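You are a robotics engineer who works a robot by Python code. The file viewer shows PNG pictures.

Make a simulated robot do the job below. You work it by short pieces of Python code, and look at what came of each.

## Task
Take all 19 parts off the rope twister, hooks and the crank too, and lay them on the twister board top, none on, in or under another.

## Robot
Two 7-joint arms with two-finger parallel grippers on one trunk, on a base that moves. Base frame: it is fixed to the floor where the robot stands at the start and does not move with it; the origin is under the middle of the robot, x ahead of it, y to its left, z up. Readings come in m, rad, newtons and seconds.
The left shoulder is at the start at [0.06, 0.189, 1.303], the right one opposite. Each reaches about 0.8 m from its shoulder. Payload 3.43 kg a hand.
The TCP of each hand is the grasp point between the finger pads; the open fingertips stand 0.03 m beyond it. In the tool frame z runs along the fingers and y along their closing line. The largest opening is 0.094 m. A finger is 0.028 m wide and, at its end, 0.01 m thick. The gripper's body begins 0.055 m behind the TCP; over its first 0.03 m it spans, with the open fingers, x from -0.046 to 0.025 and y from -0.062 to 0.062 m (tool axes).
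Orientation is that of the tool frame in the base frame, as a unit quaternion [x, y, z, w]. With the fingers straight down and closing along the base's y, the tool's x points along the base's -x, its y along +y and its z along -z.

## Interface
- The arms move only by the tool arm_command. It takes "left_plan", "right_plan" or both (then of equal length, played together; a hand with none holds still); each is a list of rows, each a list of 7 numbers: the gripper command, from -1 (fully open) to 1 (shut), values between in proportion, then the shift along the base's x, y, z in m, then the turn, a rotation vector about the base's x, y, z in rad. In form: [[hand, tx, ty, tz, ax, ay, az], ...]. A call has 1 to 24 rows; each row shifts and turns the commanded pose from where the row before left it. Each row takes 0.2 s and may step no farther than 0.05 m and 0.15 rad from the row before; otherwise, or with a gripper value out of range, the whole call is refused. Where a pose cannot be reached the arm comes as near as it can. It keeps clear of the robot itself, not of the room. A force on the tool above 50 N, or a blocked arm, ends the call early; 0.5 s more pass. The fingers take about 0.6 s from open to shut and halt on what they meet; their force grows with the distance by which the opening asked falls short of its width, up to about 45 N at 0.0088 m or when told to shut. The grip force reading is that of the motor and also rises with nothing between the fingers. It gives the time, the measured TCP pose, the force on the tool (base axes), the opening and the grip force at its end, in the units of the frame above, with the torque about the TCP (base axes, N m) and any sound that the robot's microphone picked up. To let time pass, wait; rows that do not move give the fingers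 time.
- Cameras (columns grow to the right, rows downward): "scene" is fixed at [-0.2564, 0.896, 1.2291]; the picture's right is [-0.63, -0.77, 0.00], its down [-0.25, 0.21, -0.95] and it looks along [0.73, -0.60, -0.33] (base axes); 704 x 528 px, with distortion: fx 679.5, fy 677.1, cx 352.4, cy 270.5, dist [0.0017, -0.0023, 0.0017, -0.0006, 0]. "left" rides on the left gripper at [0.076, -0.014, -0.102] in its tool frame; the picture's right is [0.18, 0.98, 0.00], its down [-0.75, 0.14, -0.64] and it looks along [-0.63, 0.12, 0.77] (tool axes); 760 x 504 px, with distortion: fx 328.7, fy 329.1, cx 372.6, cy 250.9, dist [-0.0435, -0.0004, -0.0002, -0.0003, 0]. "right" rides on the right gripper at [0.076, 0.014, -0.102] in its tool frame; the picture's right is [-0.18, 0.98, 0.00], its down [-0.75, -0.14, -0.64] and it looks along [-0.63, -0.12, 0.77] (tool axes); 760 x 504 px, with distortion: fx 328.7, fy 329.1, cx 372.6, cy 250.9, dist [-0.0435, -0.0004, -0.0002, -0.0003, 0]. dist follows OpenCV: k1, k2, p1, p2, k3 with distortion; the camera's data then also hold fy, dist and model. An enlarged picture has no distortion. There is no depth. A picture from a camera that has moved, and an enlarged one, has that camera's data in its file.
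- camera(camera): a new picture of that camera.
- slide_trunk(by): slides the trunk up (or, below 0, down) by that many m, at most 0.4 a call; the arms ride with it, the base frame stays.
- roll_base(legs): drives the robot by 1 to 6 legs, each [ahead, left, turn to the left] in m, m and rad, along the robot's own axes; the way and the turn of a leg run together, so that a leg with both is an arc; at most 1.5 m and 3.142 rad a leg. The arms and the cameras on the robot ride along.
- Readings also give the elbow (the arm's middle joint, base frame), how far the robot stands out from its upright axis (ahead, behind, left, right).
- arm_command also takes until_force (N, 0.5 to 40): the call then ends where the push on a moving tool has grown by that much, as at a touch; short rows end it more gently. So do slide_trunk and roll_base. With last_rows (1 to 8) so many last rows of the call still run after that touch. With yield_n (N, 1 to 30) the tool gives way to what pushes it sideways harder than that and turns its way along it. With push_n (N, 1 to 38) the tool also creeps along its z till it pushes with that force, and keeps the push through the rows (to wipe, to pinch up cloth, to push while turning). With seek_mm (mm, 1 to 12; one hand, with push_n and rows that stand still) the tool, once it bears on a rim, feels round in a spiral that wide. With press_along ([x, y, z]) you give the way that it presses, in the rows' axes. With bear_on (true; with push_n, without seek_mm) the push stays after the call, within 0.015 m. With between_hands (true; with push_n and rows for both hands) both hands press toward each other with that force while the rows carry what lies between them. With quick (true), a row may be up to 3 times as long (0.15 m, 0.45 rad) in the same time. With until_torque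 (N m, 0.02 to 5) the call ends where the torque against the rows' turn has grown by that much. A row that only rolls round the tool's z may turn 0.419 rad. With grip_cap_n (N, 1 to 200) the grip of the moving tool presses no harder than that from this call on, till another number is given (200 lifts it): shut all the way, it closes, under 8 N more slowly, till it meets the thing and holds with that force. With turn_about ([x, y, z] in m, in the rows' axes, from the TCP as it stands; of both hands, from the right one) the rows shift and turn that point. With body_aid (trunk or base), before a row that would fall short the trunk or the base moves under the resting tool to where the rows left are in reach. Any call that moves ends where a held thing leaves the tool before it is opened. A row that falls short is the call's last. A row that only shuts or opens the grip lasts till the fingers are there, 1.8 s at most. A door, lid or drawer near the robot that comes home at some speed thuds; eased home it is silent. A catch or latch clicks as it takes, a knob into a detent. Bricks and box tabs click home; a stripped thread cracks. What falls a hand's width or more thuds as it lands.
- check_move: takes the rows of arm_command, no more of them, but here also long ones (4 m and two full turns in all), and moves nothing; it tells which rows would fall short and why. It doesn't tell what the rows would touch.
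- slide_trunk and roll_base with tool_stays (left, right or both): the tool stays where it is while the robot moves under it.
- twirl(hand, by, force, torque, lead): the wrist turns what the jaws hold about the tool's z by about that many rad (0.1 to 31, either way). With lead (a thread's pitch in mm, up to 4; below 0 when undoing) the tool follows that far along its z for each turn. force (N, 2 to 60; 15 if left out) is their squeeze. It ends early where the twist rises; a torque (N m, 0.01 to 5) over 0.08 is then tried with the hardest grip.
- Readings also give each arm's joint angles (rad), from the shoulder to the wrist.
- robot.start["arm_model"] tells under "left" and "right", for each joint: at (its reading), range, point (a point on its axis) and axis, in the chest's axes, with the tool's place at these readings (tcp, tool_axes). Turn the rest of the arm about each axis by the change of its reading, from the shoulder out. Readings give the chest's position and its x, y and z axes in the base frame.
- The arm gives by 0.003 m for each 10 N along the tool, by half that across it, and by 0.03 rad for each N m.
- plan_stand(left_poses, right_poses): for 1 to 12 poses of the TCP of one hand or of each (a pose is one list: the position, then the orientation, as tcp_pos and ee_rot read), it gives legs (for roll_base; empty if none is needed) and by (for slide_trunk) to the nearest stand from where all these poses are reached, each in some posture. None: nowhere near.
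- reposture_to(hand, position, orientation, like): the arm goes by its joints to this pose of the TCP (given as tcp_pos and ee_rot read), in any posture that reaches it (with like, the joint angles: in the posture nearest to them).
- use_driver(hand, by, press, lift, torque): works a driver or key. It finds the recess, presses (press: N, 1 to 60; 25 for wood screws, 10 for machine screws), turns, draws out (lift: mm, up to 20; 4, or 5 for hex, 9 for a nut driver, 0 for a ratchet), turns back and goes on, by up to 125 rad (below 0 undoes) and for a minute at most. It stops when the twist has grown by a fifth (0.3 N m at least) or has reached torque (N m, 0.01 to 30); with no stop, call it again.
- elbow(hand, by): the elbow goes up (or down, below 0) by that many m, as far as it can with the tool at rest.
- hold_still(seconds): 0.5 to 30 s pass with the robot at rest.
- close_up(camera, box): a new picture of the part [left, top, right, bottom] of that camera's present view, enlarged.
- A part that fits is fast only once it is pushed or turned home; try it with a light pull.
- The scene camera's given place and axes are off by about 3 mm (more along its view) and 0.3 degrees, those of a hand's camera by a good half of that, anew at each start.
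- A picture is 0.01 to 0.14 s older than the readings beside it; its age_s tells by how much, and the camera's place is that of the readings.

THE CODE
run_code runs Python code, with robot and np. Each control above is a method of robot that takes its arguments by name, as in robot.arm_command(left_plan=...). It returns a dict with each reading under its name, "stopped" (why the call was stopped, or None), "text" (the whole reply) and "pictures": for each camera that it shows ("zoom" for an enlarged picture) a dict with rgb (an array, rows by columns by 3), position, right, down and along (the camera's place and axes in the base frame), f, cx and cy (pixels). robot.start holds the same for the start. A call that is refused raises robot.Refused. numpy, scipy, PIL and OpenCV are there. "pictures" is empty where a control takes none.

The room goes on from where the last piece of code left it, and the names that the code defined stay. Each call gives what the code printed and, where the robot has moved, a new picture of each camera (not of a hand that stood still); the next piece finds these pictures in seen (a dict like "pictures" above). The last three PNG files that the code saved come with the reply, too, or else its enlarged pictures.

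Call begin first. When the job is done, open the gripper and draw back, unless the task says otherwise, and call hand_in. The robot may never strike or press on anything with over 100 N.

Request:
begin()

```text
The code runs in /workdir/runs/start0.
time: 0.0
left_tcp_pos: [0.3295, 0.362, 1.1047]
left_ee_rot: [0.0, 1.0, -0.002, -0.001]
left_ft_force: [1.1, 0.3, -0.8]
left_wrist_torque: [-0.02, -0.04, 0.0]
left_grip_width: 0.0938
left_grasp_force: 0.1
left_joint angles: [0.569, 0.346, 0.372, 2.035, 0.0, 0.389, -0.567]
left_elbow: [0.2171, 0.2863, 1.5478]
right_tcp_pos: [0.2814, 0.054, 1.1249]
right_ee_rot: [0.0, 1.0, -0.001, 0.0]
right_ft_force: [-0.1, -0.9, 0.1]
right_wrist_torque: [-0.01, 0.01, 0.03]
right_grip_width: 0.0938
right_grasp_force: 0.0
right_joint angles: [-0.831, 0.321, 0.342, 2.014, 0.0, 0.464, 0.831]
right_elbow: [0.1782, -0.0601, 1.5583]
trunk travel left (down, up): [-0.875, 0.115]
robot x, y, heading: [-0.0026, 0.0001, -0.001]
stands out: [0.384, 0.23, 0.424, 0.28]
chest position: [0.0013, 0.0011, 1.3025]
chest axes: [[1.0, 0.0, -0.001], [0.0, 1.0, -0.0012], [0.001, 0.0012, 1.0]]
at 0 s; pictures: scene, right, left
```

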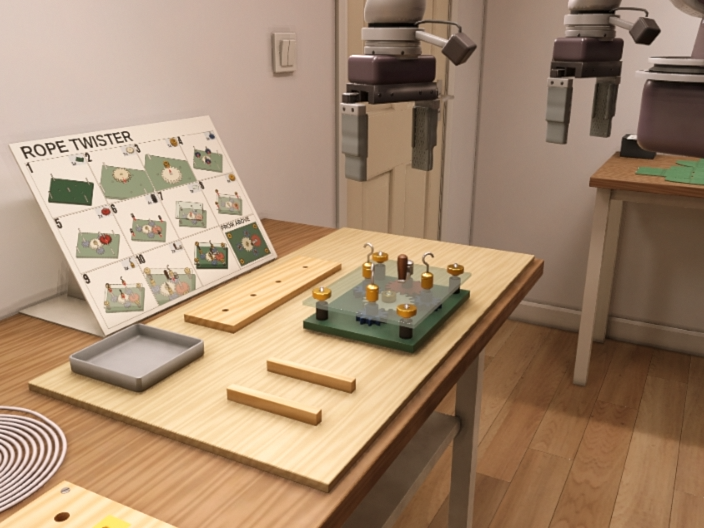

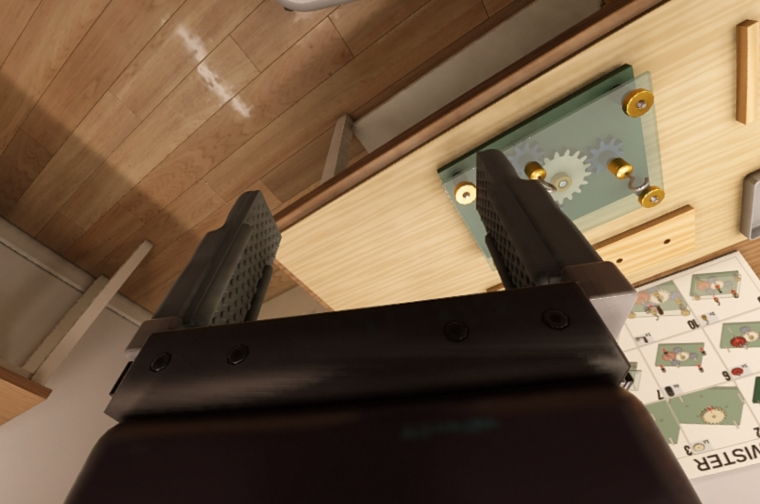

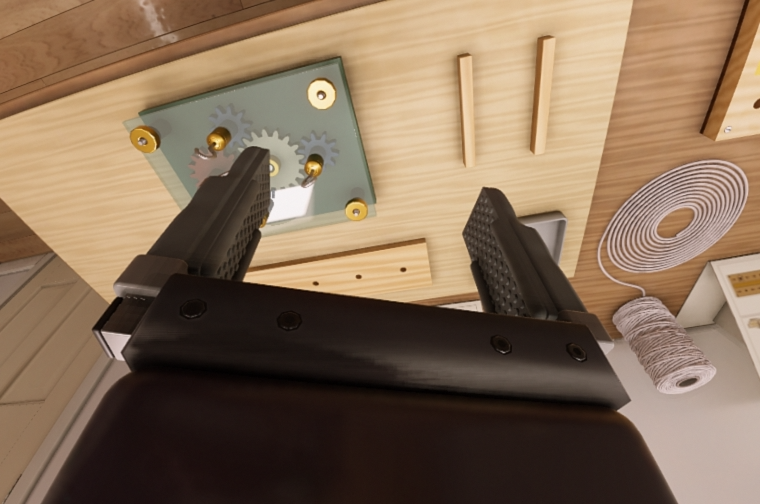

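```python
from PIL import Image
import cv2
def sv(p,name): Image.fromarray(p['rgb']).save(name)
r=robot.close_up(camera='scene',box=[0,105,290,340]); sv(r['pictures']['zoom'],'a.png')
print({k:v for k,v in r['pictures']['zoom'].items() if k!='rgb'}, r['pictures']['zoom']['rgb'].shape)
r=robot.close_up(camera='scene',box=[295,230,480,365]); sv(r['pictures']['zoom'],'b.png')
r=robot.close_up(camera='left',box=[110,40,390,240]); sv(r['pictures']['zoom'],'c.png')
print(robot.start.keys()); print(robot.start['arm_model'])
for k,p in robot.start['pictures'].items(): print(k,{k:v for k,v in p.items() if k!='rgb'})
```

```text
{'position': array([-0.2564,  0.896 ,  1.2291]), 'right': array([-0.6323, -0.7748,  0.    ]), 'down': array([-0.2528,  0.2063, -0.9453]), 'along': array([ 0.7324, -0.5977, -0.3263]), 'f': 1510.3, 'cx': 812.7, 'cy': 369.8, 'age_s': 0.021} (525, 704, 3)
dict_keys(['stopped', 'text', 'time', 'left_tcp_pos', 'left_ee_rot', 'left_ft_force', 'left_wrist_torque', 'left_grip_width', 'left_grasp_force', 'left_joint angles', 'left_elbow', 'right_tcp_pos', 'right_ee_rot', 'right_ft_force', 'right_wrist_torque', 'right_grip_width', 'right_grasp_force', 'right_joint angles', 'right_elbow', 'trunk travel left (down, up)', 'robot x, y, heading', 'stands out', 'chest position', 'chest axes', 'pictures', 'arm_model'])
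{'left': {'at': [0.56845, 0.34488, 0.37176, 2.0354, -0.00052, 0.38973, -0.56793], 'range': [[-2.25147, 2.25147], [-0.31416, 2.70526], [-0.45379, 1.65806], [0.03491, 2.56563], [-2.86234, 2.86234], [-2.00713, 0.95993], [-3.00197, 3.00197]], 'point': [[0.0588, 0.1873, -0.0993], [0.0587, 0.1872, 0.0007], [0.1038, 0.2159, 0.1502], [0.2136, 0.286, 0.2473], [0.2684, 0.321, 0.1805], [0.3275, 0.3589, 0.0105], [0.3275, 0.359, -0.0595]], 'axis': [[-0.001, -0.0012, 1.0], [-0.5383, 0.8427, 0.0005], [-0.5383, 0.8427, 0.0005], [-0.5383, 0.8427, 0.0005], [-0.321, -0.2056, 0.9245], [-0.5378, 0.843, 0.0007], [-0.0008, -0.0014, 1.0]], 'slides': [False, False, False, False, False, False, False], 'tcp': [0.3276, 0.3592, -0.1945], 'tool_axes': [[-1.0, 0.0001, -0.0008], [0.0001, 1.0, 0.0014], [0.0008, 0.0014, -1.0]]}, 'right': {'at': [-0.83095, 0.32062, 0.34156, 2.01481, 0.00017, 0.46426, 0.8306], 'range': [[-2.25147, 2.25147], [-0.31416, 2.70526], [-0.45379, 1.65806], [0.03491, 2.56563], [-2.86234, 2.86234], [-2.00713, 0.95993], [-3.00197, 3.00197]], 'point': [[0.0588, -0.1903, -0.0998], [0.0587, -0.1905, 0.0002], [0.0923, -0.1537, 0.151], [0.1764, -0.0615, 0.255], [0.2235, -0.0099, 0.1933], [0.2793, 0.0512, 0.029], [0.2793, 0.0513, -0.041]], 'axis': [[0.001, 0.0012, -1.0], [-0.7386, 0.6742, 0.0001], [-0.7386, 0.6742, 0.0001], [-0.7386, 0.6742, 0.0001], [0.3029, 0.332, -0.8933], [-0.7384, 0.6744, 0.0002], [0.0011, 0.0015, -1.0]], 'slides': [False, False, False, False, False, False, False], 'tcp': [0.2795, 0.0515, -0.176], 'tool_axes': [[-1.0, -0.0001, -0.0011], [-0.0001, 1.0, 0.0015], [0.0011, 0.0015, -1.0]]}}
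scene {'position': array([-0.2564,  0.896 ,  1.2291]), 'right': array([-0.6323, -0.7748,  0.    ]), 'down': array([-0.2528,  0.2063, -0.9453]), 'along': array([ 0.7324, -0.5977, -0.3263]), 'f': 679.5, 'cx': 352.4, 'cy': 270.5, 'fy': 677.1, 'dist': array([ 0.0017, -0.0023,  0.0017, -0.0006,  0.    ]), 'model': 'radial', 'age_s': 0.021}
right {'position': array([0.2068, 0.0677, 1.2277]), 'right': array([ 1.829e-01,  9.831e-01, -9.000e-04]), 'down': array([ 0.7544, -0.1396,  0.6414]), 'along': array([ 0.6304, -0.118 , -0.7673]), 'f': 328.7, 'cx': 372.6, 'cy': 250.9, 'fy': 329.1, 'dist': array([-0.0435, -0.0004, -0.0002, -0.0003,  0.    ]), 'model': 'radial', 'age_s': 0.029}
left {'position': array([0.2532, 0.3474, 1.208 ]), 'right': array([-1.844e-01,  9.828e-01, -1.000e-04]), 'down': array([0.7546, 0.1416, 0.6408]), 'along': array([ 0.6297,  0.1181, -0.7678]), 'f': 328.7, 'cx': 372.6, 'cy': 250.9, 'fy': 329.1, 'dist': array([-0.0435, -0.0004, -0.0002, -0.0003,  0.    ]), 'model': 'radial', 'age_s': 0.028}
at 0 s; pictures: a.png, b.png, c.png
```

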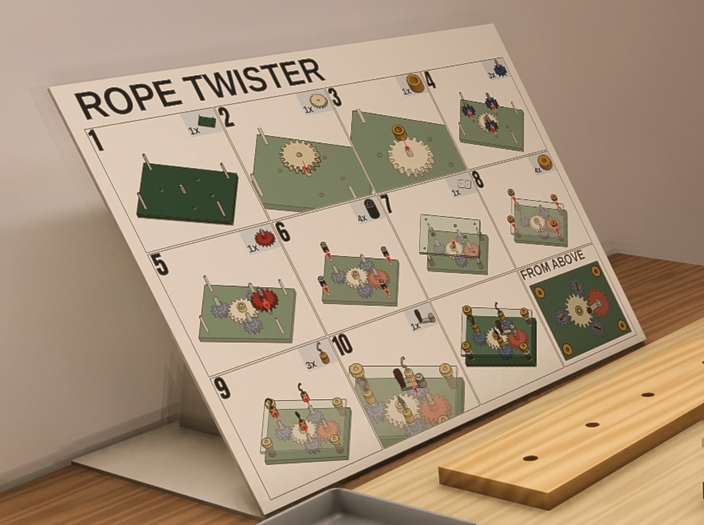

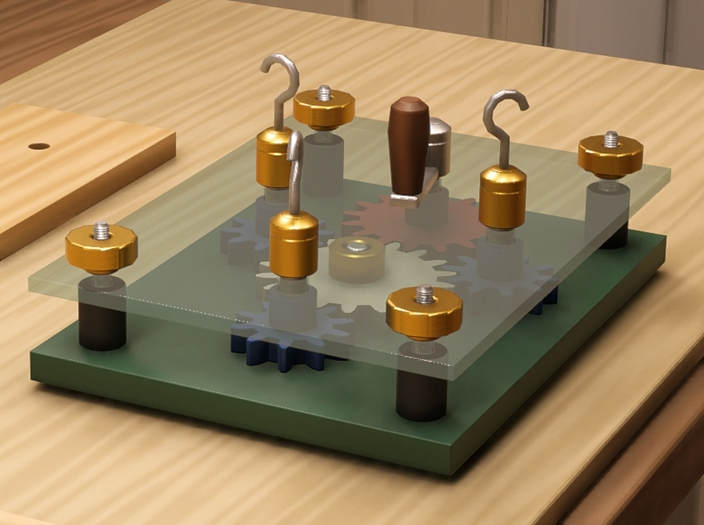

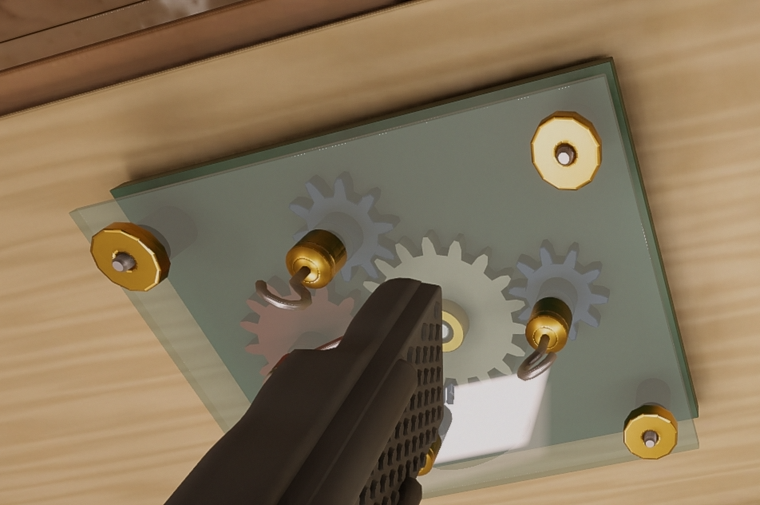

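```python
r=robot.close_up(camera='scene',box=[80,125,230,235]); sv(r['pictures']['zoom'],'a.png')
r=robot.close_up(camera='scene',box=[70,230,200,330]); sv(r['pictures']['zoom'],'b.png')
r=robot.close_up(camera='scene',box=[160,180,285,290]); sv(r['pictures']['zoom'],'c.png')
print(r['text'])
```

```text
4.75 times; it has an f, cx and cy of its own
at 0 s; pictures: a.png, b.png, c.png
```

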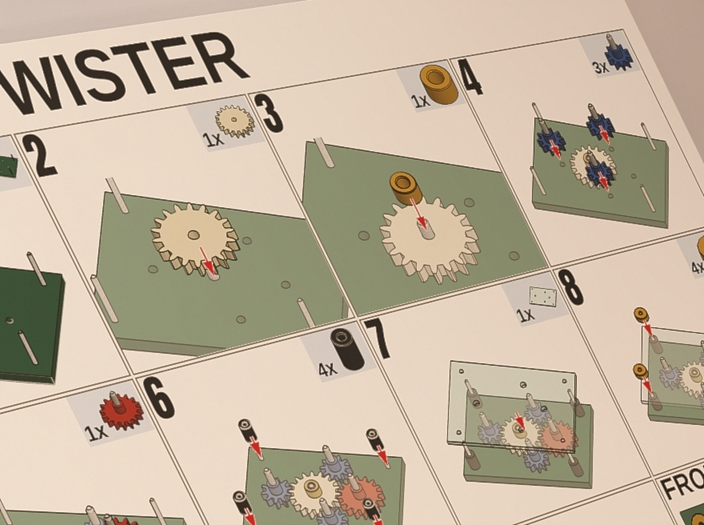

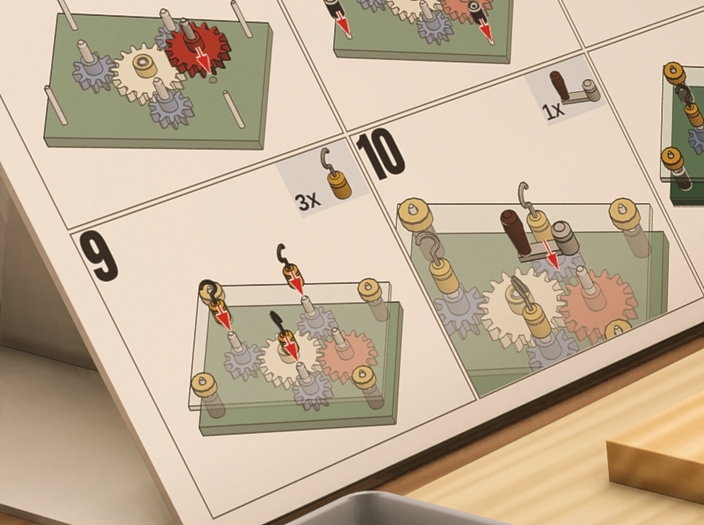

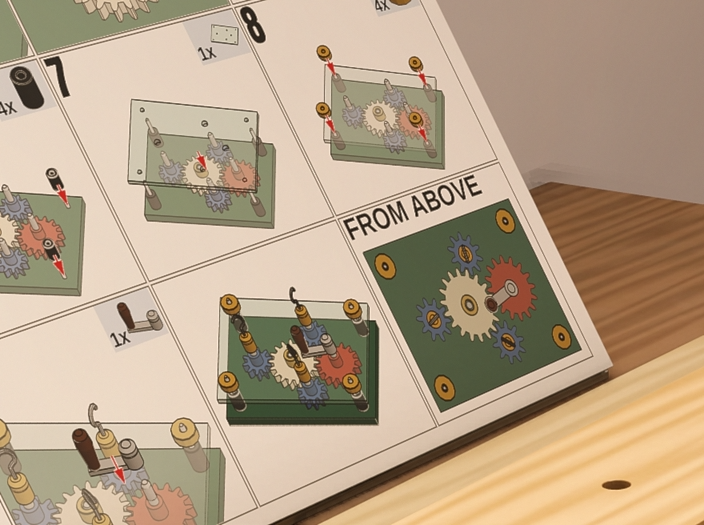

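```python
from scipy.spatial.transform import Rotation as Rot
def KD(p):
    K=np.array([[p['f'],0,p['cx']],[0,p.get('fy',p['f']),p['cy']],[0,0,1.]])
    return K,np.array(p.get('dist',np.zeros(5)),float)
def ray(p,u,v):
    K,D=KD(p)
    x,y=cv2.undistortPoints(np.array([[[u,v]]],float),K,D)[0,0]
    d=np.array(p['right'])*x+np.array(p['down'])*y+np.array(p['along'])
    return np.array(p['position'],float),d/np.linalg.norm(d)
def onz(p,u,v,z):
    o,d=ray(p,u,v); return o+d*(z-o[2])/d[2]
def tri(*obs):
    A=np.zeros((3,3));b=np.zeros(3);R=[]
    for p,u,v in obs:
        o,d=ray(p,u,v);M=np.eye(3)-np.outer(d,d);A+=M;b+=M@o;R.append((o,M))
    x=np.linalg.solve(A,b)
    return x,[round(float(np.linalg.norm(M@(x-o))),4) for o,M in R]
def proj(p,X):
    X=np.atleast_2d(np.array(X,float));K,D=KD(p)
    Rm=np.array([p['right'],p['down'],p['along']])
    Xc=(X-np.array(p['position']))@Rm.T
    return cv2.projectPoints(Xc,np.zeros(3),np.zeros(3),K,D)[0][:,0,:]
np.set_printoptions(precision=4,suppress=True)
S=robot.start['pictures'];sc,L0,R0=S['scene'],S['left'],S['right']
print('nut near-left',tri((sc,407,305),(L0,321,96),(R0,641,103)))
print('nut far-left',tri((sc,321,288),(L0,356,211),(R0,654,198)))
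print('nut near-right',tri((sc,455,264),(L0,141,141),(R0,467,195)))
print('rail',tri((sc,355,380),(L0,471,54)))
print('board corner',tri((sc,536,255),(R0,277,256)))
print('board corner',tri((sc,29,383),(L0,574,277)))
print('base corner',tri((sc,414,341),(L0,341,57),(R0,631,65)))
```

```text
nut near-left (array([0.342 , 0.3151, 0.8931]), [0.001, 0.0016, 0.0013])
nut far-left (array([0.4602, 0.3661, 0.8939]), [0.0023, 0.0031, 0.0017])
nut near-right (array([0.4163, 0.1409, 0.8938]), [0.0014, 0.0027, 0.0017])
rail (array([0.2874, 0.4491, 0.8516]), [0.0006, 0.0006])
board corner (array([ 0.4868, -0.1418,  0.844 ]), [0.0163, 0.0163])
board corner (array([0.5544, 0.7359, 0.8338]), [0.0003, 0.0003])
base corner (array([0.3159, 0.3251, 0.8518]), [0.0023, 0.0036, 0.0032])
at 0 s; pictures: none, as the robot has not moved
```

```python
for n,uv in dict(c1=(29,383),c2=(330,487),c3=(536,255),c4=(343,228)).items(): print(n,onz(sc,*uv,0.835))
for n,uv in dict(railA1=(228,388),railA2=(321,413),railB1=(267,363),railB2=(355,382)).items(): print(n,onz(sc,*uv,0.851))
for n,uv in dict(p1=(185,316),p2=(232,326),p3=(341,265),p4=(312,258)).items(): print(n,onz(sc,*uv,0.845))
for n,uv in dict(t1=(69,357),t2=(139,379),t3=(204,342),t4=(139,323)).items(): print(n,onz(sc,*uv,0.855))
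for n,uv in dict(s1=(104,336),s2=(277,258)).items(): print(n,onz(sc,*uv,0.825))
ST={'r':robot.start}
G={'left':-1.0,'right':-1.0}
def upd(r): ST['r']=r; return r
def pose(h):
    r=ST['r']; return np.array(r[h+'_tcp_pos'],float),Rot.from_quat(r[h+'_ee_rot'])
DOWN=Rot.from_quat([0,1,0,0])
def ori(yaw_deg,tilt_deg=0):
    # yaw about base z; tilt about tool y
    return Rot.from_euler('z',yaw_deg,degrees=True)*DOWN*Rot.from_euler('y',tilt_deg,degrees=True)
def rep(h,r=None):
    r=r or ST['r']
    print(h,'pos',np.array(r[h+'_tcp_pos']),'q',np.array(r[h+'_ee_rot']),'F',r[h+'_ft_force'],'T',r[h+'_wrist_torque'],'w',r[h+'_grip_width'],'gf',r[h+'_grasp_force'],'stop',r['stopped'])
def rows_to(h,pos=None,rot=None,step=0.04,astep=0.13,g=None):
    p,R=pose(h)
    d=np.zeros(3) if pos is None else np.array(pos,float)-p
    w=np.zeros(3) if rot is None else (rot*R.inv()).as_rotvec()
    n=max(1,int(np.ceil(np.linalg.norm(d)/step)),int(np.ceil(np.linalg.norm(w)/astep)))
    g=G[h] if g is None else g
    return [[g,*(d/n),*(w/n)] for _ in range(n)]
def play(h,rows,**kw):
    rows=[[float(x) for x in r] for r in rows]
    for i in range(0,len(rows),24):
        r=upd(robot.arm_command(**{h+'_plan':rows[i:i+24]},**kw))
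        if r['stopped']: print('STOP',r['stopped']); break
    G[h]=rows[-1][0]
    return r
def move(h,pos=None,rot=None,step=0.04,astep=0.13,g=None,**kw):
    return play(h,rows_to(h,pos,rot,step,astep,g),**kw)
def chk(h,pos,rot):
    print(robot.check_move(**{h+'_plan':[[float(x) for x in r] for r in rows_to(h,pos,rot,step=0.1,astep=0.3)]})['text'])
def gw(w): return float(np.clip(1-2*w/0.094,-1,1))
def cam(h): return robot.camera(camera=h)['pictures'][h]
print(ori(0,39).as_matrix())
print(ori(0,39).apply([-0.63,0.12,0.77]), ori(0,-39).apply([-0.63,0.12,0.77]))
```

```text
c1 [0.5526 0.7364 0.835 ]
c2 [0.1656 0.5782 0.835 ]
c3 [ 0.4777 -0.1547  0.835 ]
c4 [0.8612 0.0103 0.835 ]
railA1 [0.3641 0.5718 0.851 ]
railA2 [0.2538 0.5225 0.851 ]
railB1 [0.3891 0.5038 0.851 ]
railB2 [0.2838 0.4513 0.851 ]
p1 [0.6022 0.5085 0.845 ]
p2 [0.5273 0.4739 0.845 ]
p3 [0.6418 0.1891 0.845 ]
p4 [0.707  0.2052 0.845 ]
t1 [0.5507 0.6876 0.855 ]
t2 [0.4412 0.6439 0.855 ]
t3 [0.4846 0.5386 0.855 ]
t4 [0.5972 0.5788 0.855 ]
s1 [0.6525 0.6105 0.825 ]
s2 [0.7998 0.2214 0.825 ]
[[-0.7771  0.     -0.6293]
 [ 0.      1.      0.    ]
 [ 0.6293  0.     -0.7771]]
[ 0.005   0.12   -0.9949] [ 0.9742  0.12   -0.2019]
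at 0 s; pictures: none, as the robot has not moved
```

```python
chk('right',[0.28,-0.22,1.15],DOWN)
move('right',[0.28,-0.22,1.15],DOWN); rep('right')
TH=np.radians(22.9); U=np.array([np.cos(TH),np.sin(TH),0]); V=np.array([-np.sin(TH),np.cos(TH),0]); Z=np.array([0,0,1.])
C0=np.array([0.438,0.2535,0.])
def B(u,v,z): return C0+U*u+V*v+Z*z
def toB(p): d=np.array(p)-C0; return np.array([d@U,d@V,d[2]])
chk('left',B(0.03,0,1.03),ori(22.9,25))
move('left',B(0.03,0,1.03),ori(22.9,25)); rep('left')
views=[]
def snap(h='left'):
    r=upd(robot.hold_still(seconds=0.5))
    p=cam(h); p['tcp']=np.array(r[h+'_tcp_pos']); p['q']=np.array(r[h+'_ee_rot']); p['hand']=h
    views.append(p); return p
p=snap(); sv(p,'a.png')
```

```text
every row is in reach
right pos [ 0.2802 -0.2209  1.1508] q [ 0.     1.     0.001 -0.001] F [-1.1, -0.4, 0.2] T [0.0, 0.02, 0.0] w 0.0938 gf 0.0 stop None
left hand would fall short: row 2 (row 2: joint 6 at its end (1 is at the shoulder); short by 0.027 m and 0.087 rad; no clear posture reaches the last pose from here; it does with the base 0.1 m ahead and 0.0 to the left; it does with the tool turned by [0.227, -0.105, -0.087] rad about the base axes; with body_aid the robot looks for a place from which the rows are in reach)
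left pos [0.4435 0.2777 1.0414] q [-0.167  0.968 -0.034 -0.183] F [0.4, 0.4, 0.7] T [0.01, 0.01, 0.04] w 0.0938 gf 0.1 stop None
at 5 s; pictures: scene, right, left, a.png
```

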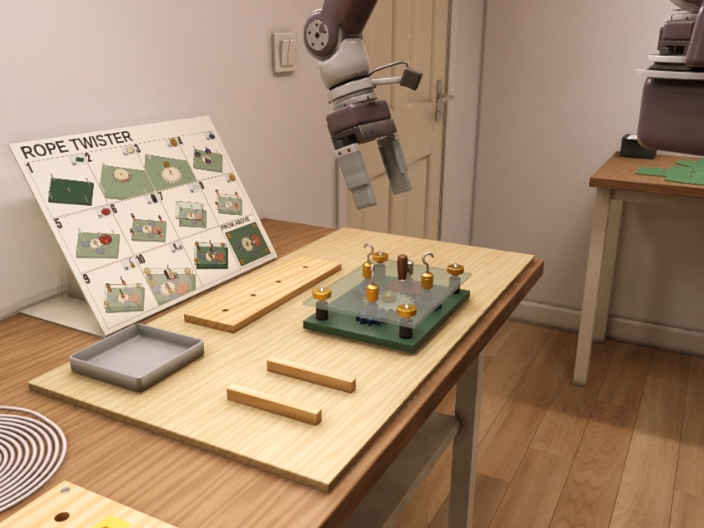

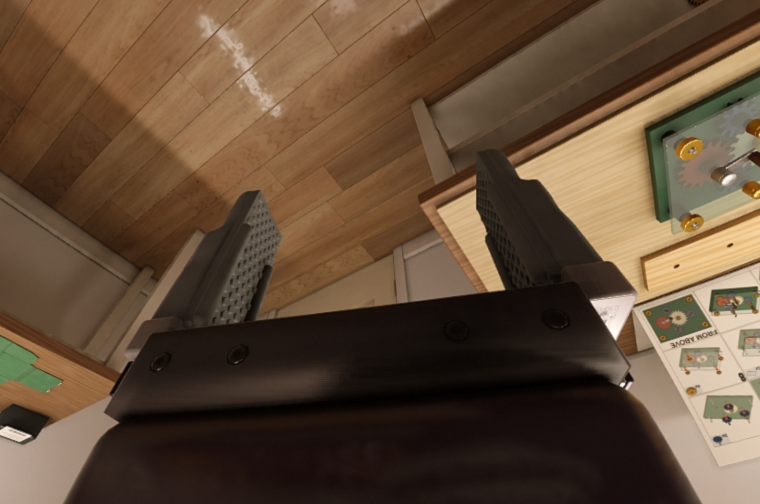

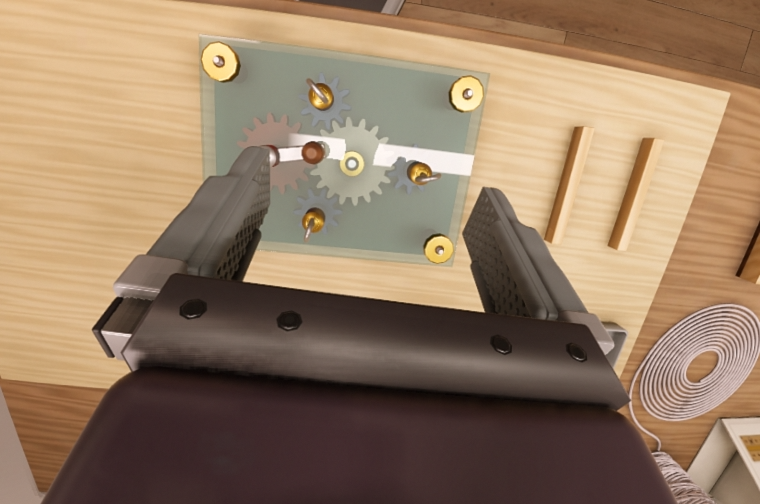

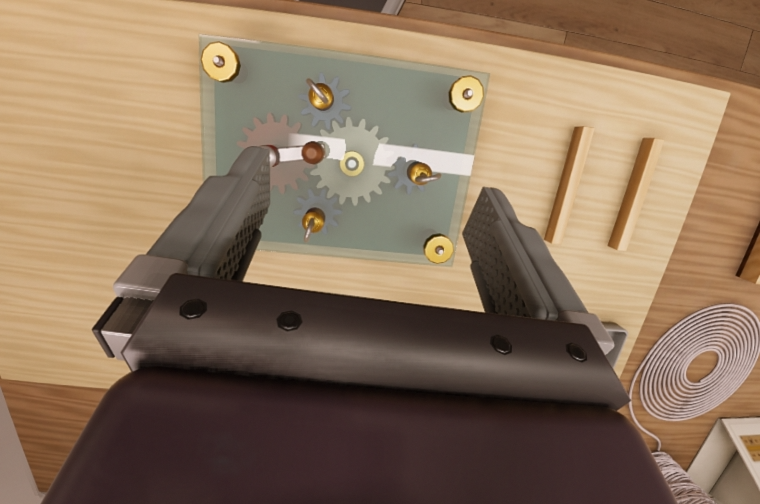

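```python
move('left',B(0.0,0,1.03),ori(22.9,0)); rep('left'); print(ST['r']['left_joint angles'])
for h in ['left','right']:
  for n,p in dict(nl=B(-.065,.095,.9),fl=B(.065,.095,.9),nr=B(-.065,-.095,.9),fr=B(.065,-.095,.9),frH=B(.065,-.095,1.0),b1=B(0.1,-0.3,0.86),b2=B(0.25,-0.3,0.86),b3=B(-0.1,-0.35,0.86),b4=B(0,0.37,0.86)).items():
    print(h,n,end=': '); chk(h,p,ori(22.9))
```

```text
left pos [0.4384 0.2531 1.0291] q [-0.195  0.981  0.     0.   ] F [-0.3, -0.2, 0.0] T [0.0, 0.01, -0.01] w 0.0938 gf 0.0 stop None
[0.169, 0.724, 0.29, 1.785, 0.005, 0.342, 0.222]
left nl: every row is in reach
left fl: every row is in reach
left nr: every row is in reach
left fr: every row is in reach
left frH: every row is in reach
left b1: left hand would fall short: row 4 (row 4: joint 6 at its end (1 is at the shoulder); short by 0.079 m and 0.0 rad; no clear posture reaches the last pose from here; it does with the base 0.1 m ahead and 0.0 to the left and the trunk moved by -0.15; with body_aid the robot looks for a place from which the rows are in reach)
left b2: left hand would fall short: row 3, 4, 5 (row 3: joint 6 at its end (1 is at the shoulder); short by 0.032 m and 0.0 rad; no clear posture reaches the last pose from here; it does with the base 0.2 m ahead and 0.0 to the left and the trunk moved by -0.15; with body_aid the robot looks for a place from which the rows are in reach)
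left b3: every row is in reach
left b4: every row is in reach
right nl: right hand would fall short: row 5, 6 (row 5: the arm would meet the other arm; short by 0.065 m and 0.052 rad; no clear posture reaches the last pose from here; it does with the base 0.071 m ahead and 0.071 to the left; it does with the tool turned by [0.489, -0.192, 0.0] rad about the base axes; with body_aid the robot looks for a place from which the rows are in reach)
right fl: right hand would fall short: row 5, 6, 7 (row 5: the arm would meet the other arm; short by 0.041 m and 0.017 rad; no clear posture reaches the last pose from here; it does with the base 0.141 m ahead and 0.141 to the left; with body_aid the robot looks for a place from which the rows are in reach)
right nr: every row is in reach
right fr: right hand would fall short: row 6 (row 6: joint 6 at its end (1 is at the shoulder); short by 0.056 m and 0.035 rad; no clear posture reaches the last pose from here; it does with the base 0.071 m ahead and 0.071 to the left; with body_aid the robot looks for a place from which the rows are in reach)
right frH: right hand would fall short: row 6 (row 6: joint 6 at its end (1 is at the shoulder); short by 0.051 m and 0.035 rad; no clear posture reaches the last pose from here; it does with the base 0.071 m ahead and 0.071 to the left; it does with the tool turned by [0.489, -0.192, 0.0] rad about the base axes; with body_aid the robot looks for a place from which the rows are in reach)
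right b1: right hand would fall short: row 6 (row 6: joint 6 at its end (1 is at the shoulder); short by 0.079 m and 0.052 rad; no clear posture reaches the last pose from here; it does with the base 0.1 m ahead and 0.0 to the left and the trunk moved by -0.15; with body_aid the robot looks for a place from which the rows are in reach)
right b2: right hand would fall short: row 5, 6, 7 (row 5: joint 6 at its end (1 is at the shoulder); short by 0.048 m and 0.035 rad; no clear posture reaches the last pose from here; it does with the base 0.3 m ahead and 0.0 to the left; with body_aid the robot looks for a place from which the rows are in reach)
right b3: every row is in reach
right b4: right hand would fall short: row 7, 8, 9 (row 7: joint 6 at its end (1 is at the shoulder); short by 0.091 m and 0.035 rad; no clear posture reaches the last pose from here; it does with the base 0.0 m ahead and 0.3 to the left and the trunk moved by -0.15; with body_aid the robot looks for a place from which the rows are in reach)
at 7 s; pictures: scene, left
```

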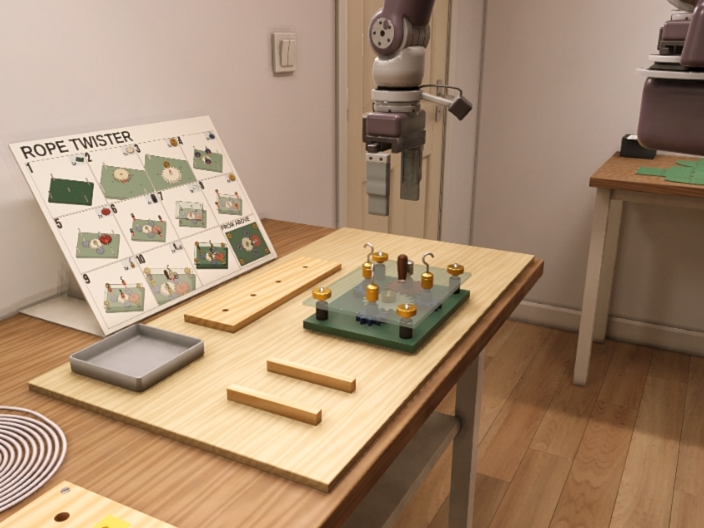

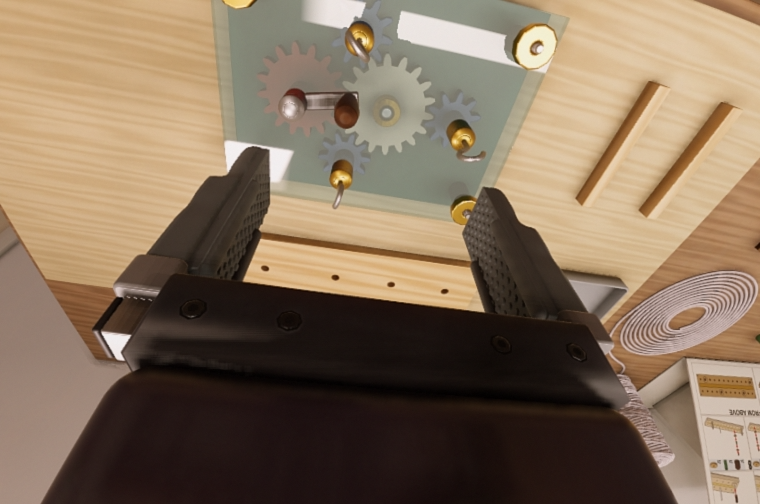

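```python
from PIL import ImageDraw
def zoom_at(h,X,half=0.03,base=None):
    base=base or cam(h)
    u,v=proj(base,X)[0]; d=(np.array(X)-base['position'])@base['along']
    H,W=base['rgb'].shape[:2]
    s=max(half*base['f']/d,H/12); sx=s*W/H
    box=[u-sx,v-s,u+sx,v+s]
    box=[int(max(0,box[0])),int(max(0,box[1])),int(min(W,box[2])),int(min(H,box[3]))]
    return robot.close_up(camera=h,box=box)['pictures']['zoom']
def tile(z,X,n=240):
    u,v=proj(z,X)[0]; x0=int(u-n/2);y0=int(v-n/2)
    return Image.fromarray(z['rgb']).crop((x0,y0,x0+n,y0+n)),x0,y0
posts={'nl':np.array([0.342,0.3151,0.898]),'fl':np.array([0.4602,0.3661,0.898]),'nr':np.array([0.4163,0.1409,0.898]),'fr':np.array([0.5345,0.192,0.898])}
cal=[]
for yaw,c in [(22.9,B(0,0,1.07)),(22.9+90,B(0,0.03,1.11)),(22.9+155,B(-0.01,0,1.09)),(22.9-90,B(0,-0.03,1.11)),(22.9-175,B(-0.01,0,1.08))]:
    if yaw<0 and len(cal)==3: move('left',None,ori(50))
    move('left',c,ori(yaw)); p=snap(); rep('left')
    p['z']={}
    for k,X in posts.items():
        u,v=proj(p,X)[0]
        if 10<u<750 and 10<v<490: p['z'][k]=zoom_at('left',X,0.02,p)
    cal.append(p)
M=Image.new('RGB',(240*5,240*4))
for i,p in enumerate(cal):
    for j,k in enumerate(posts):
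        if k in p['z']:
            t,x0,y0=tile(p['z'][k],posts[k]); p['z'][k]['off']=(x0-240*i,y0-240*j); M.paste(t,(240*i,240*j))
M.save('m.png')
M2=Image.new('RGB',(760*2,504*2))
for i,p in enumerate(cal[1:]): M2.paste(Image.fromarray(p['rgb']),(760*(i%2),504*(i//2)))
M2.save('n.png')
```

```text
left pos [0.4382 0.2541 1.0721] q [-0.201  0.98  -0.002 -0.001] F [-0.4, -0.2, 0.6] T [-0.01, 0.0, 0.02] w 0.0938 gf 0.0 stop None
left pos [0.4268 0.28   1.1078] q [ 0.833 -0.553 -0.001  0.002] F [0.2, -0.1, 0.1] T [0.03, 0.02, -0.02] w 0.0938 gf 0.1 stop None
left pos [0.4297 0.2496 1.0906] q [ 1.    -0.016 -0.002 -0.001] F [0.2, 0.1, -0.1] T [-0.01, -0.01, -0.01] w 0.0938 gf 0.0 stop None
left pos [0.4491 0.2272 1.111 ] q [ 0.552  0.834 -0.003 -0.002] F [0.3, 0.2, -0.5] T [-0.01, -0.02, -0.03] w 0.0938 gf 0.0 stop None
left pos [0.43   0.2482 1.0793] q [0.971 0.24  0.    0.001] F [0.4, -0.1, -0.6] T [0.0, 0.02, -0.01] w 0.0938 gf 0.0 stop None
at 26 s; pictures: scene, left, m.png, n.png
```

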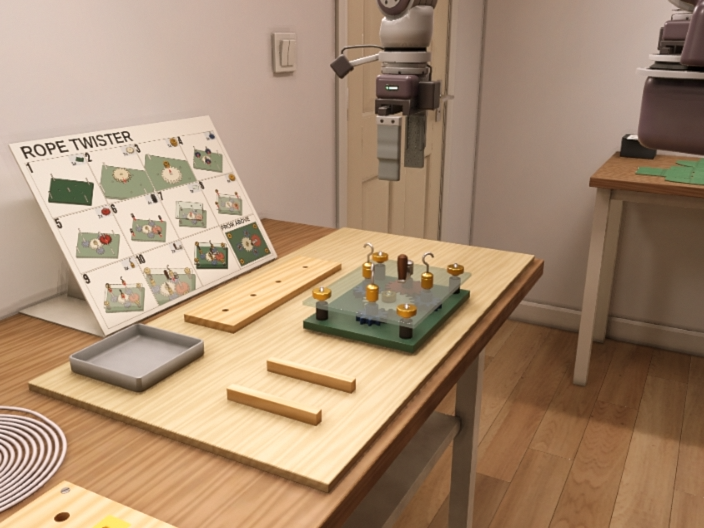

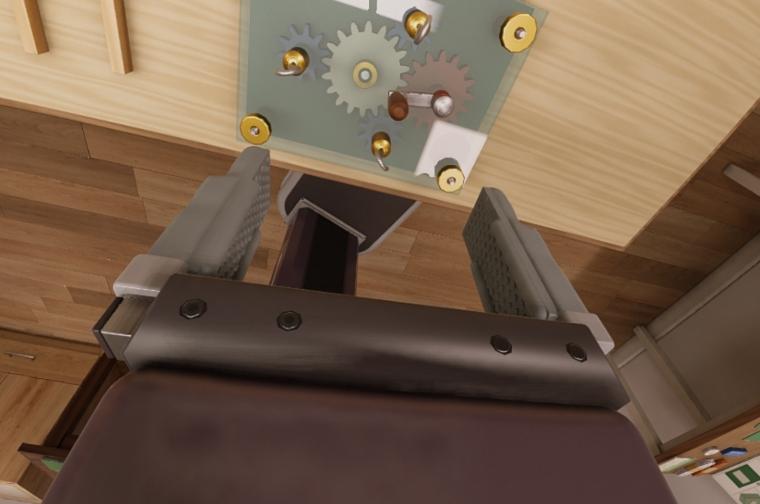

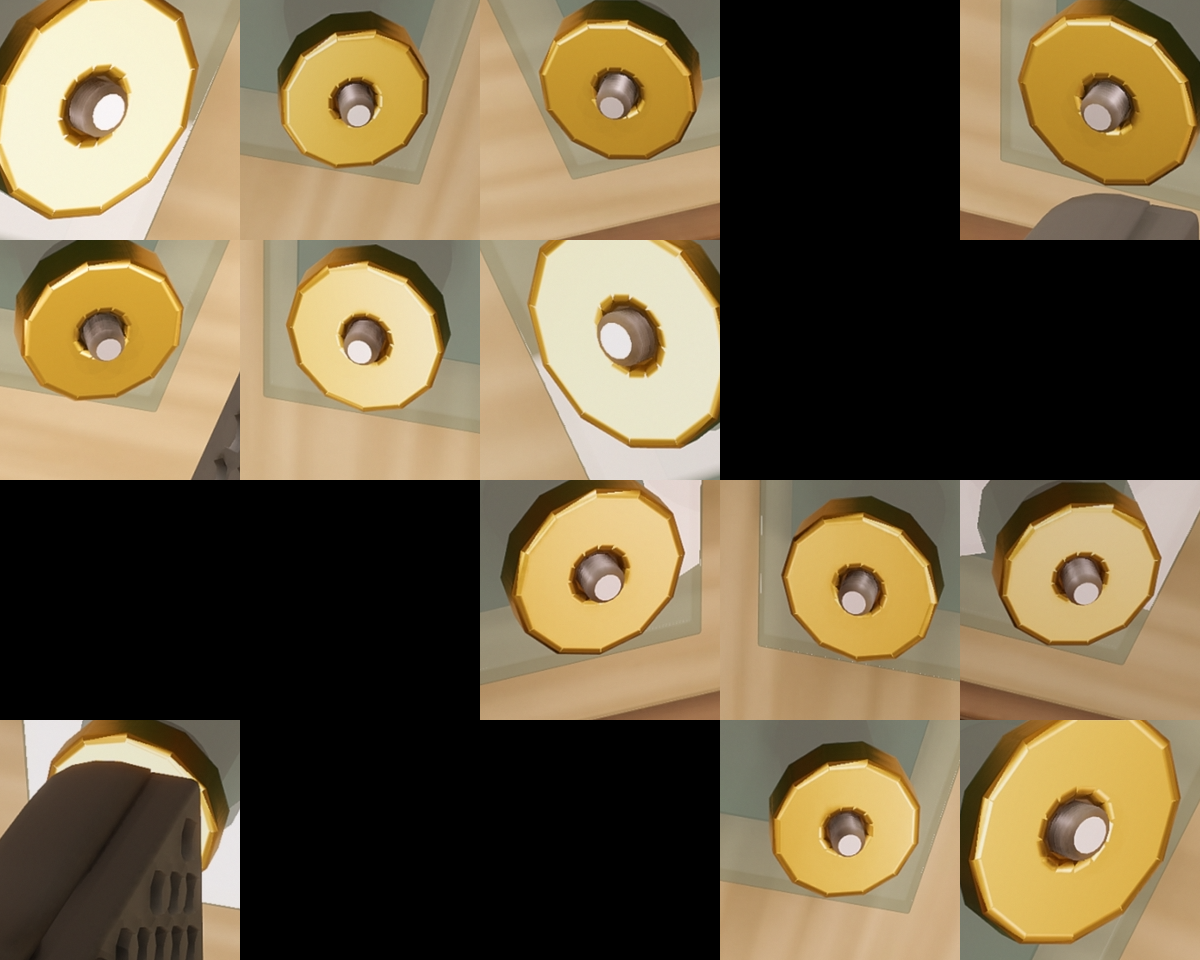

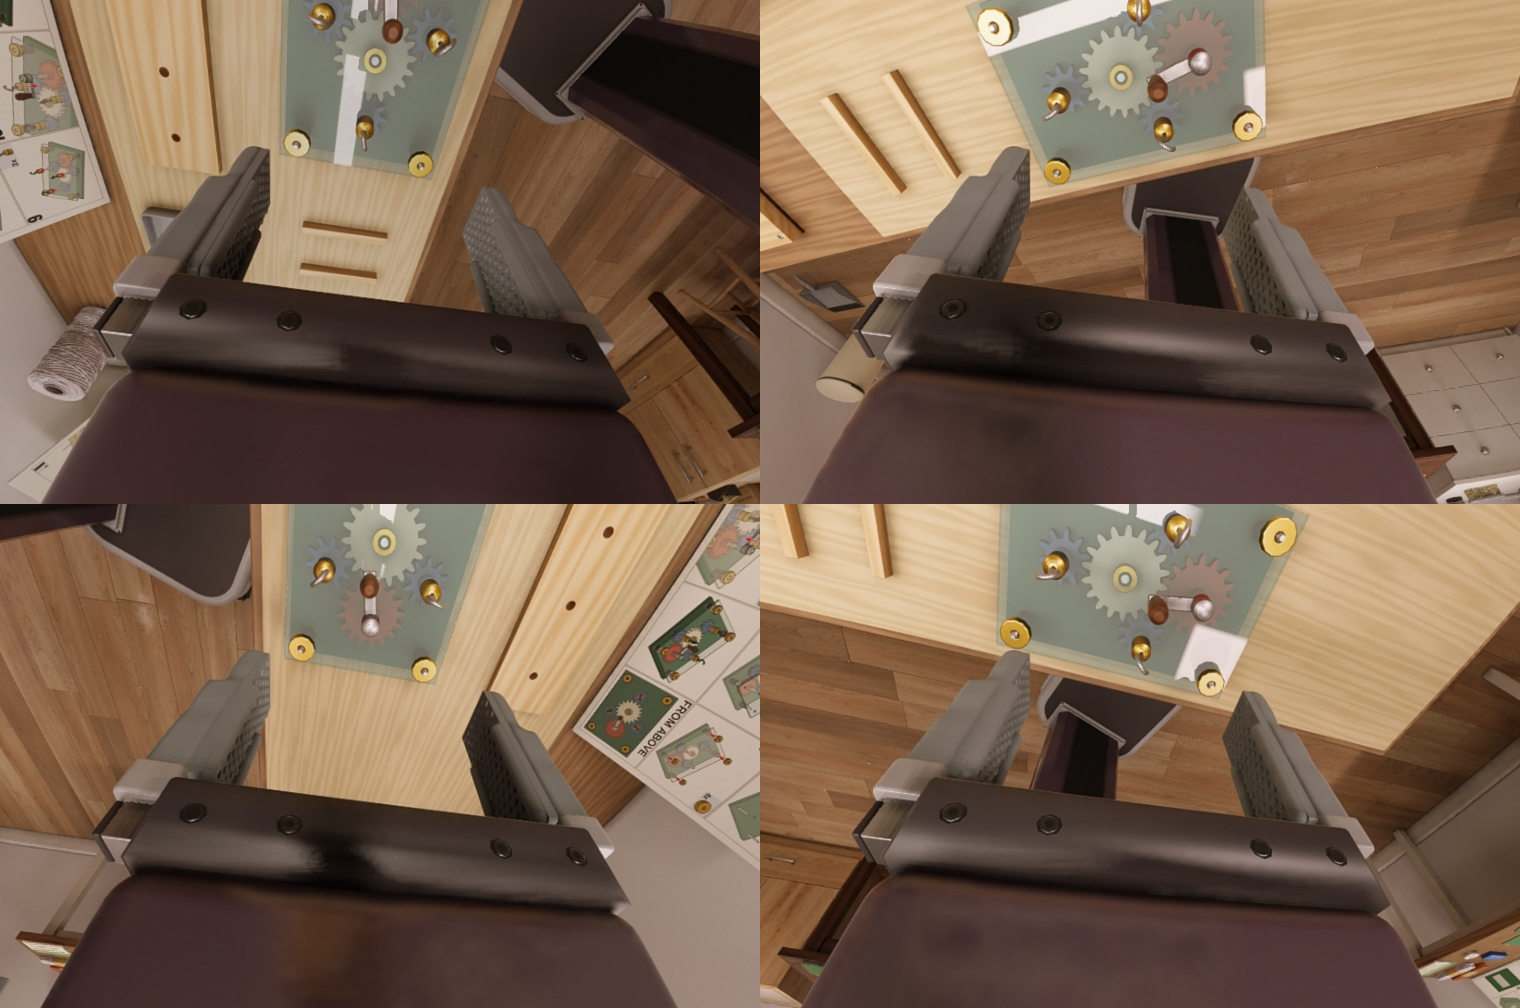

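```python
from scipy.optimize import least_squares
clk={(0,'nl'):(109,112),(1,'nl'):(358,115),(2,'nl'):(612,107),(4,'nl'):(1098,117),(0,'fl'):(108,349),(1,'fl'):(359,352),(2,'fl'):(616,341),(2,'nr'):(607,587),(3,'nr'):(854,602),(4,'nr'):(1085,593),(3,'fr'):(849,845),(4,'fr'):(1090,835)}
obs=[(cal[i]['z'][k],k,u+cal[i]['z'][k]['off'][0],v+cal[i]['z'][k]['off'][1]) for (i,k),(u,v) in clk.items()]
for k in posts: print(k,tri(*[(z,u,v) for z,kk,u,v in obs if kk==k]))
def corr(p,c):
    q=dict(p); Rm=np.array([p['right'],p['down'],p['along']]).T
    q['position']=np.array(p['position'])+Rm@c[:3]
    Rm=Rm@Rot.from_rotvec(c[3:]).as_matrix()
    q['right'],q['down'],q['along']=Rm.T
    return q
ks=list(posts)
def res(x):
    out=[]
    for z,k,u,v in obs:
        o,d=ray(corr(z,x[:6]),u,v); X=x[6+3*ks.index(k):9+3*ks.index(k)]
        out+=list(np.cross(X-o,d)/0.0005)
    zs=x[8::3]; out+=list((zs-zs.mean())/0.0002)
    return np.r_[out,x[:3]/0.002,x[3:6]/0.003]
s=least_squares(res,np.r_[np.zeros(6),np.concatenate([posts[k] for k in ks])],x_scale=0.001)
print(s.x[:6]); PP=s.x[6:].reshape(4,3); print(PP); print(np.round(s.fun[:36].reshape(-1,3)*0.5,2))
print(np.sqrt(np.diag(np.linalg.inv(s.jac.T@s.jac))))
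print(np.linalg.norm(PP[0]-PP[1]),np.linalg.norm(PP[2]-PP[3]),np.linalg.norm(PP[0]-PP[2]),np.linalg.norm(PP[1]-PP[3]))
for a,b in [(1,0),(3,2),(0,2),(1,3)]: d=PP[a]-PP[b]; print(np.degrees(np.arctan2(d[1],d[0])))
print(PP.mean(0))
CC={'left':s.x[:6].copy(),'right':np.zeros(6)}
```

```text
nl (array([0.3424, 0.3142, 0.8951]), [0.0005, 0.0012, 0.0008, 0.0008])
fl (array([0.4614, 0.3662, 0.8929]), [0.0003, 0.001, 0.0008])
nr (array([0.4181, 0.1412, 0.8977]), [0.0006, 0.0006, 0.0005])
fr (array([0.5349, 0.1932, 0.9018]), [0.0002, 0.0002])
[-0.0005 -0.0017 -0.0012  0.0005 -0.0002 -0.0007]
[[0.3396 0.3163 0.8854]
 [0.4625 0.3689 0.8854]
 [0.4166 0.137  0.8854]
 [0.5392 0.1894 0.8854]]
[[-0.24  0.25  0.12]
 [ 0.53 -0.3  -0.31]
 [ 0.08 -0.44 -0.12]
 [-0.41  0.53  0.25]
 [-0.59  0.33  0.  ]
 [ 0.29  0.03  0.01]
 [ 0.23 -0.29 -0.14]
 [-0.15 -0.32  0.17]
 [ 0.52 -0.27  0.15]
 [-0.41  0.63 -0.24]
 [ 0.38 -0.33  0.26]
 [-0.44  0.32 -0.19]]
[0.0009 0.0015 0.0017 0.0025 0.0027 0.0028 0.001  0.0007 0.0036 0.0006
 0.0012 0.0036 0.0006 0.0011 0.0036 0.001  0.0007 0.0036]
0.1337749123106856 0.13334506708571459 0.19516377437393995 0.19524188349491686
23.17534317589091
23.141733589093583
113.25404387001429
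113.12786428401296
[0.4395 0.2529 0.8854]
at 26 s; pictures: none, as the robot has not moved
```

```python
cal2=[]
move('left',B(0,0,1.05),ori(-60))
for yaw,c in [(23,B(-0.07,0.0,1.02)),(23,B(-0.10,0.09,1.0)),(23,B(-0.10,-0.09,1.0)),(113,B(0,-0.12,1.03)),(-67,B(0,0.12,1.03))]:
    if yaw==-67: move('left',B(0,0,1.03),ori(23))
    move('left',c,ori(yaw)); p=snap(); rep('left')
    p['z']={}
    for k,X in posts.items():
        u,v=proj(p,X)[0]
        if 10<u<750 and 10<v<330: p['z'][k]=zoom_at('left',X,0.02,p)
    cal2.append(p)
M=Image.new('RGB',(240*5,240*4))
for i,p in enumerate(cal2):
    for j,k in enumerate(posts):
        if k in p['z']:
            t,x0,y0=tile(p['z'][k],posts[k]); p['z'][k]['off']=(x0-240*i,y0-240*j); M.paste(t,(240*i,240*j))
M.save('m.png')
M2=Image.new('RGB',(760*2,504*2))
for i,p in enumerate(cal2[:4]): M2.paste(Image.fromarray(p['rgb']),(760*(i%2),504*(i//2)))
M2.save('n.png')
```

```text
left pos [0.3758 0.2254 1.0194] q [-0.2    0.98   0.001 -0.001] F [-0.2, -0.1, 0.3] T [-0.01, 0.02, 0.02] w 0.0938 gf 0.1 stop None
left pos [0.3095 0.2999 0.9996] q [-0.2    0.98   0.001 -0.001] F [0.3, 0.3, -1.2] T [0.01, 0.0, 0.01] w 0.0938 gf 0.0 stop None
left pos [0.3822 0.1297 1.0007] q [-0.2    0.98   0.     0.003] F [-0.5, -1.1, -0.1] T [-0.01, 0.02, 0.0] w 0.0938 gf 0.0 stop None
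left pos [0.4853 0.1431 1.0295] q [ 0.834 -0.552  0.    -0.002] F [-0.3, -0.3, 0.8] T [0.02, 0.0, -0.03] w 0.0938 gf 0.0 stop None
left pos [0.3903 0.3634 1.0292] q [0.553 0.833 0.    0.002] F [-0.2, -0.3, 0.5] T [-0.01, -0.01, -0.02] w 0.0938 gf 0.1 stop None
at 47 s; pictures: scene, left, m.png, n.png
```

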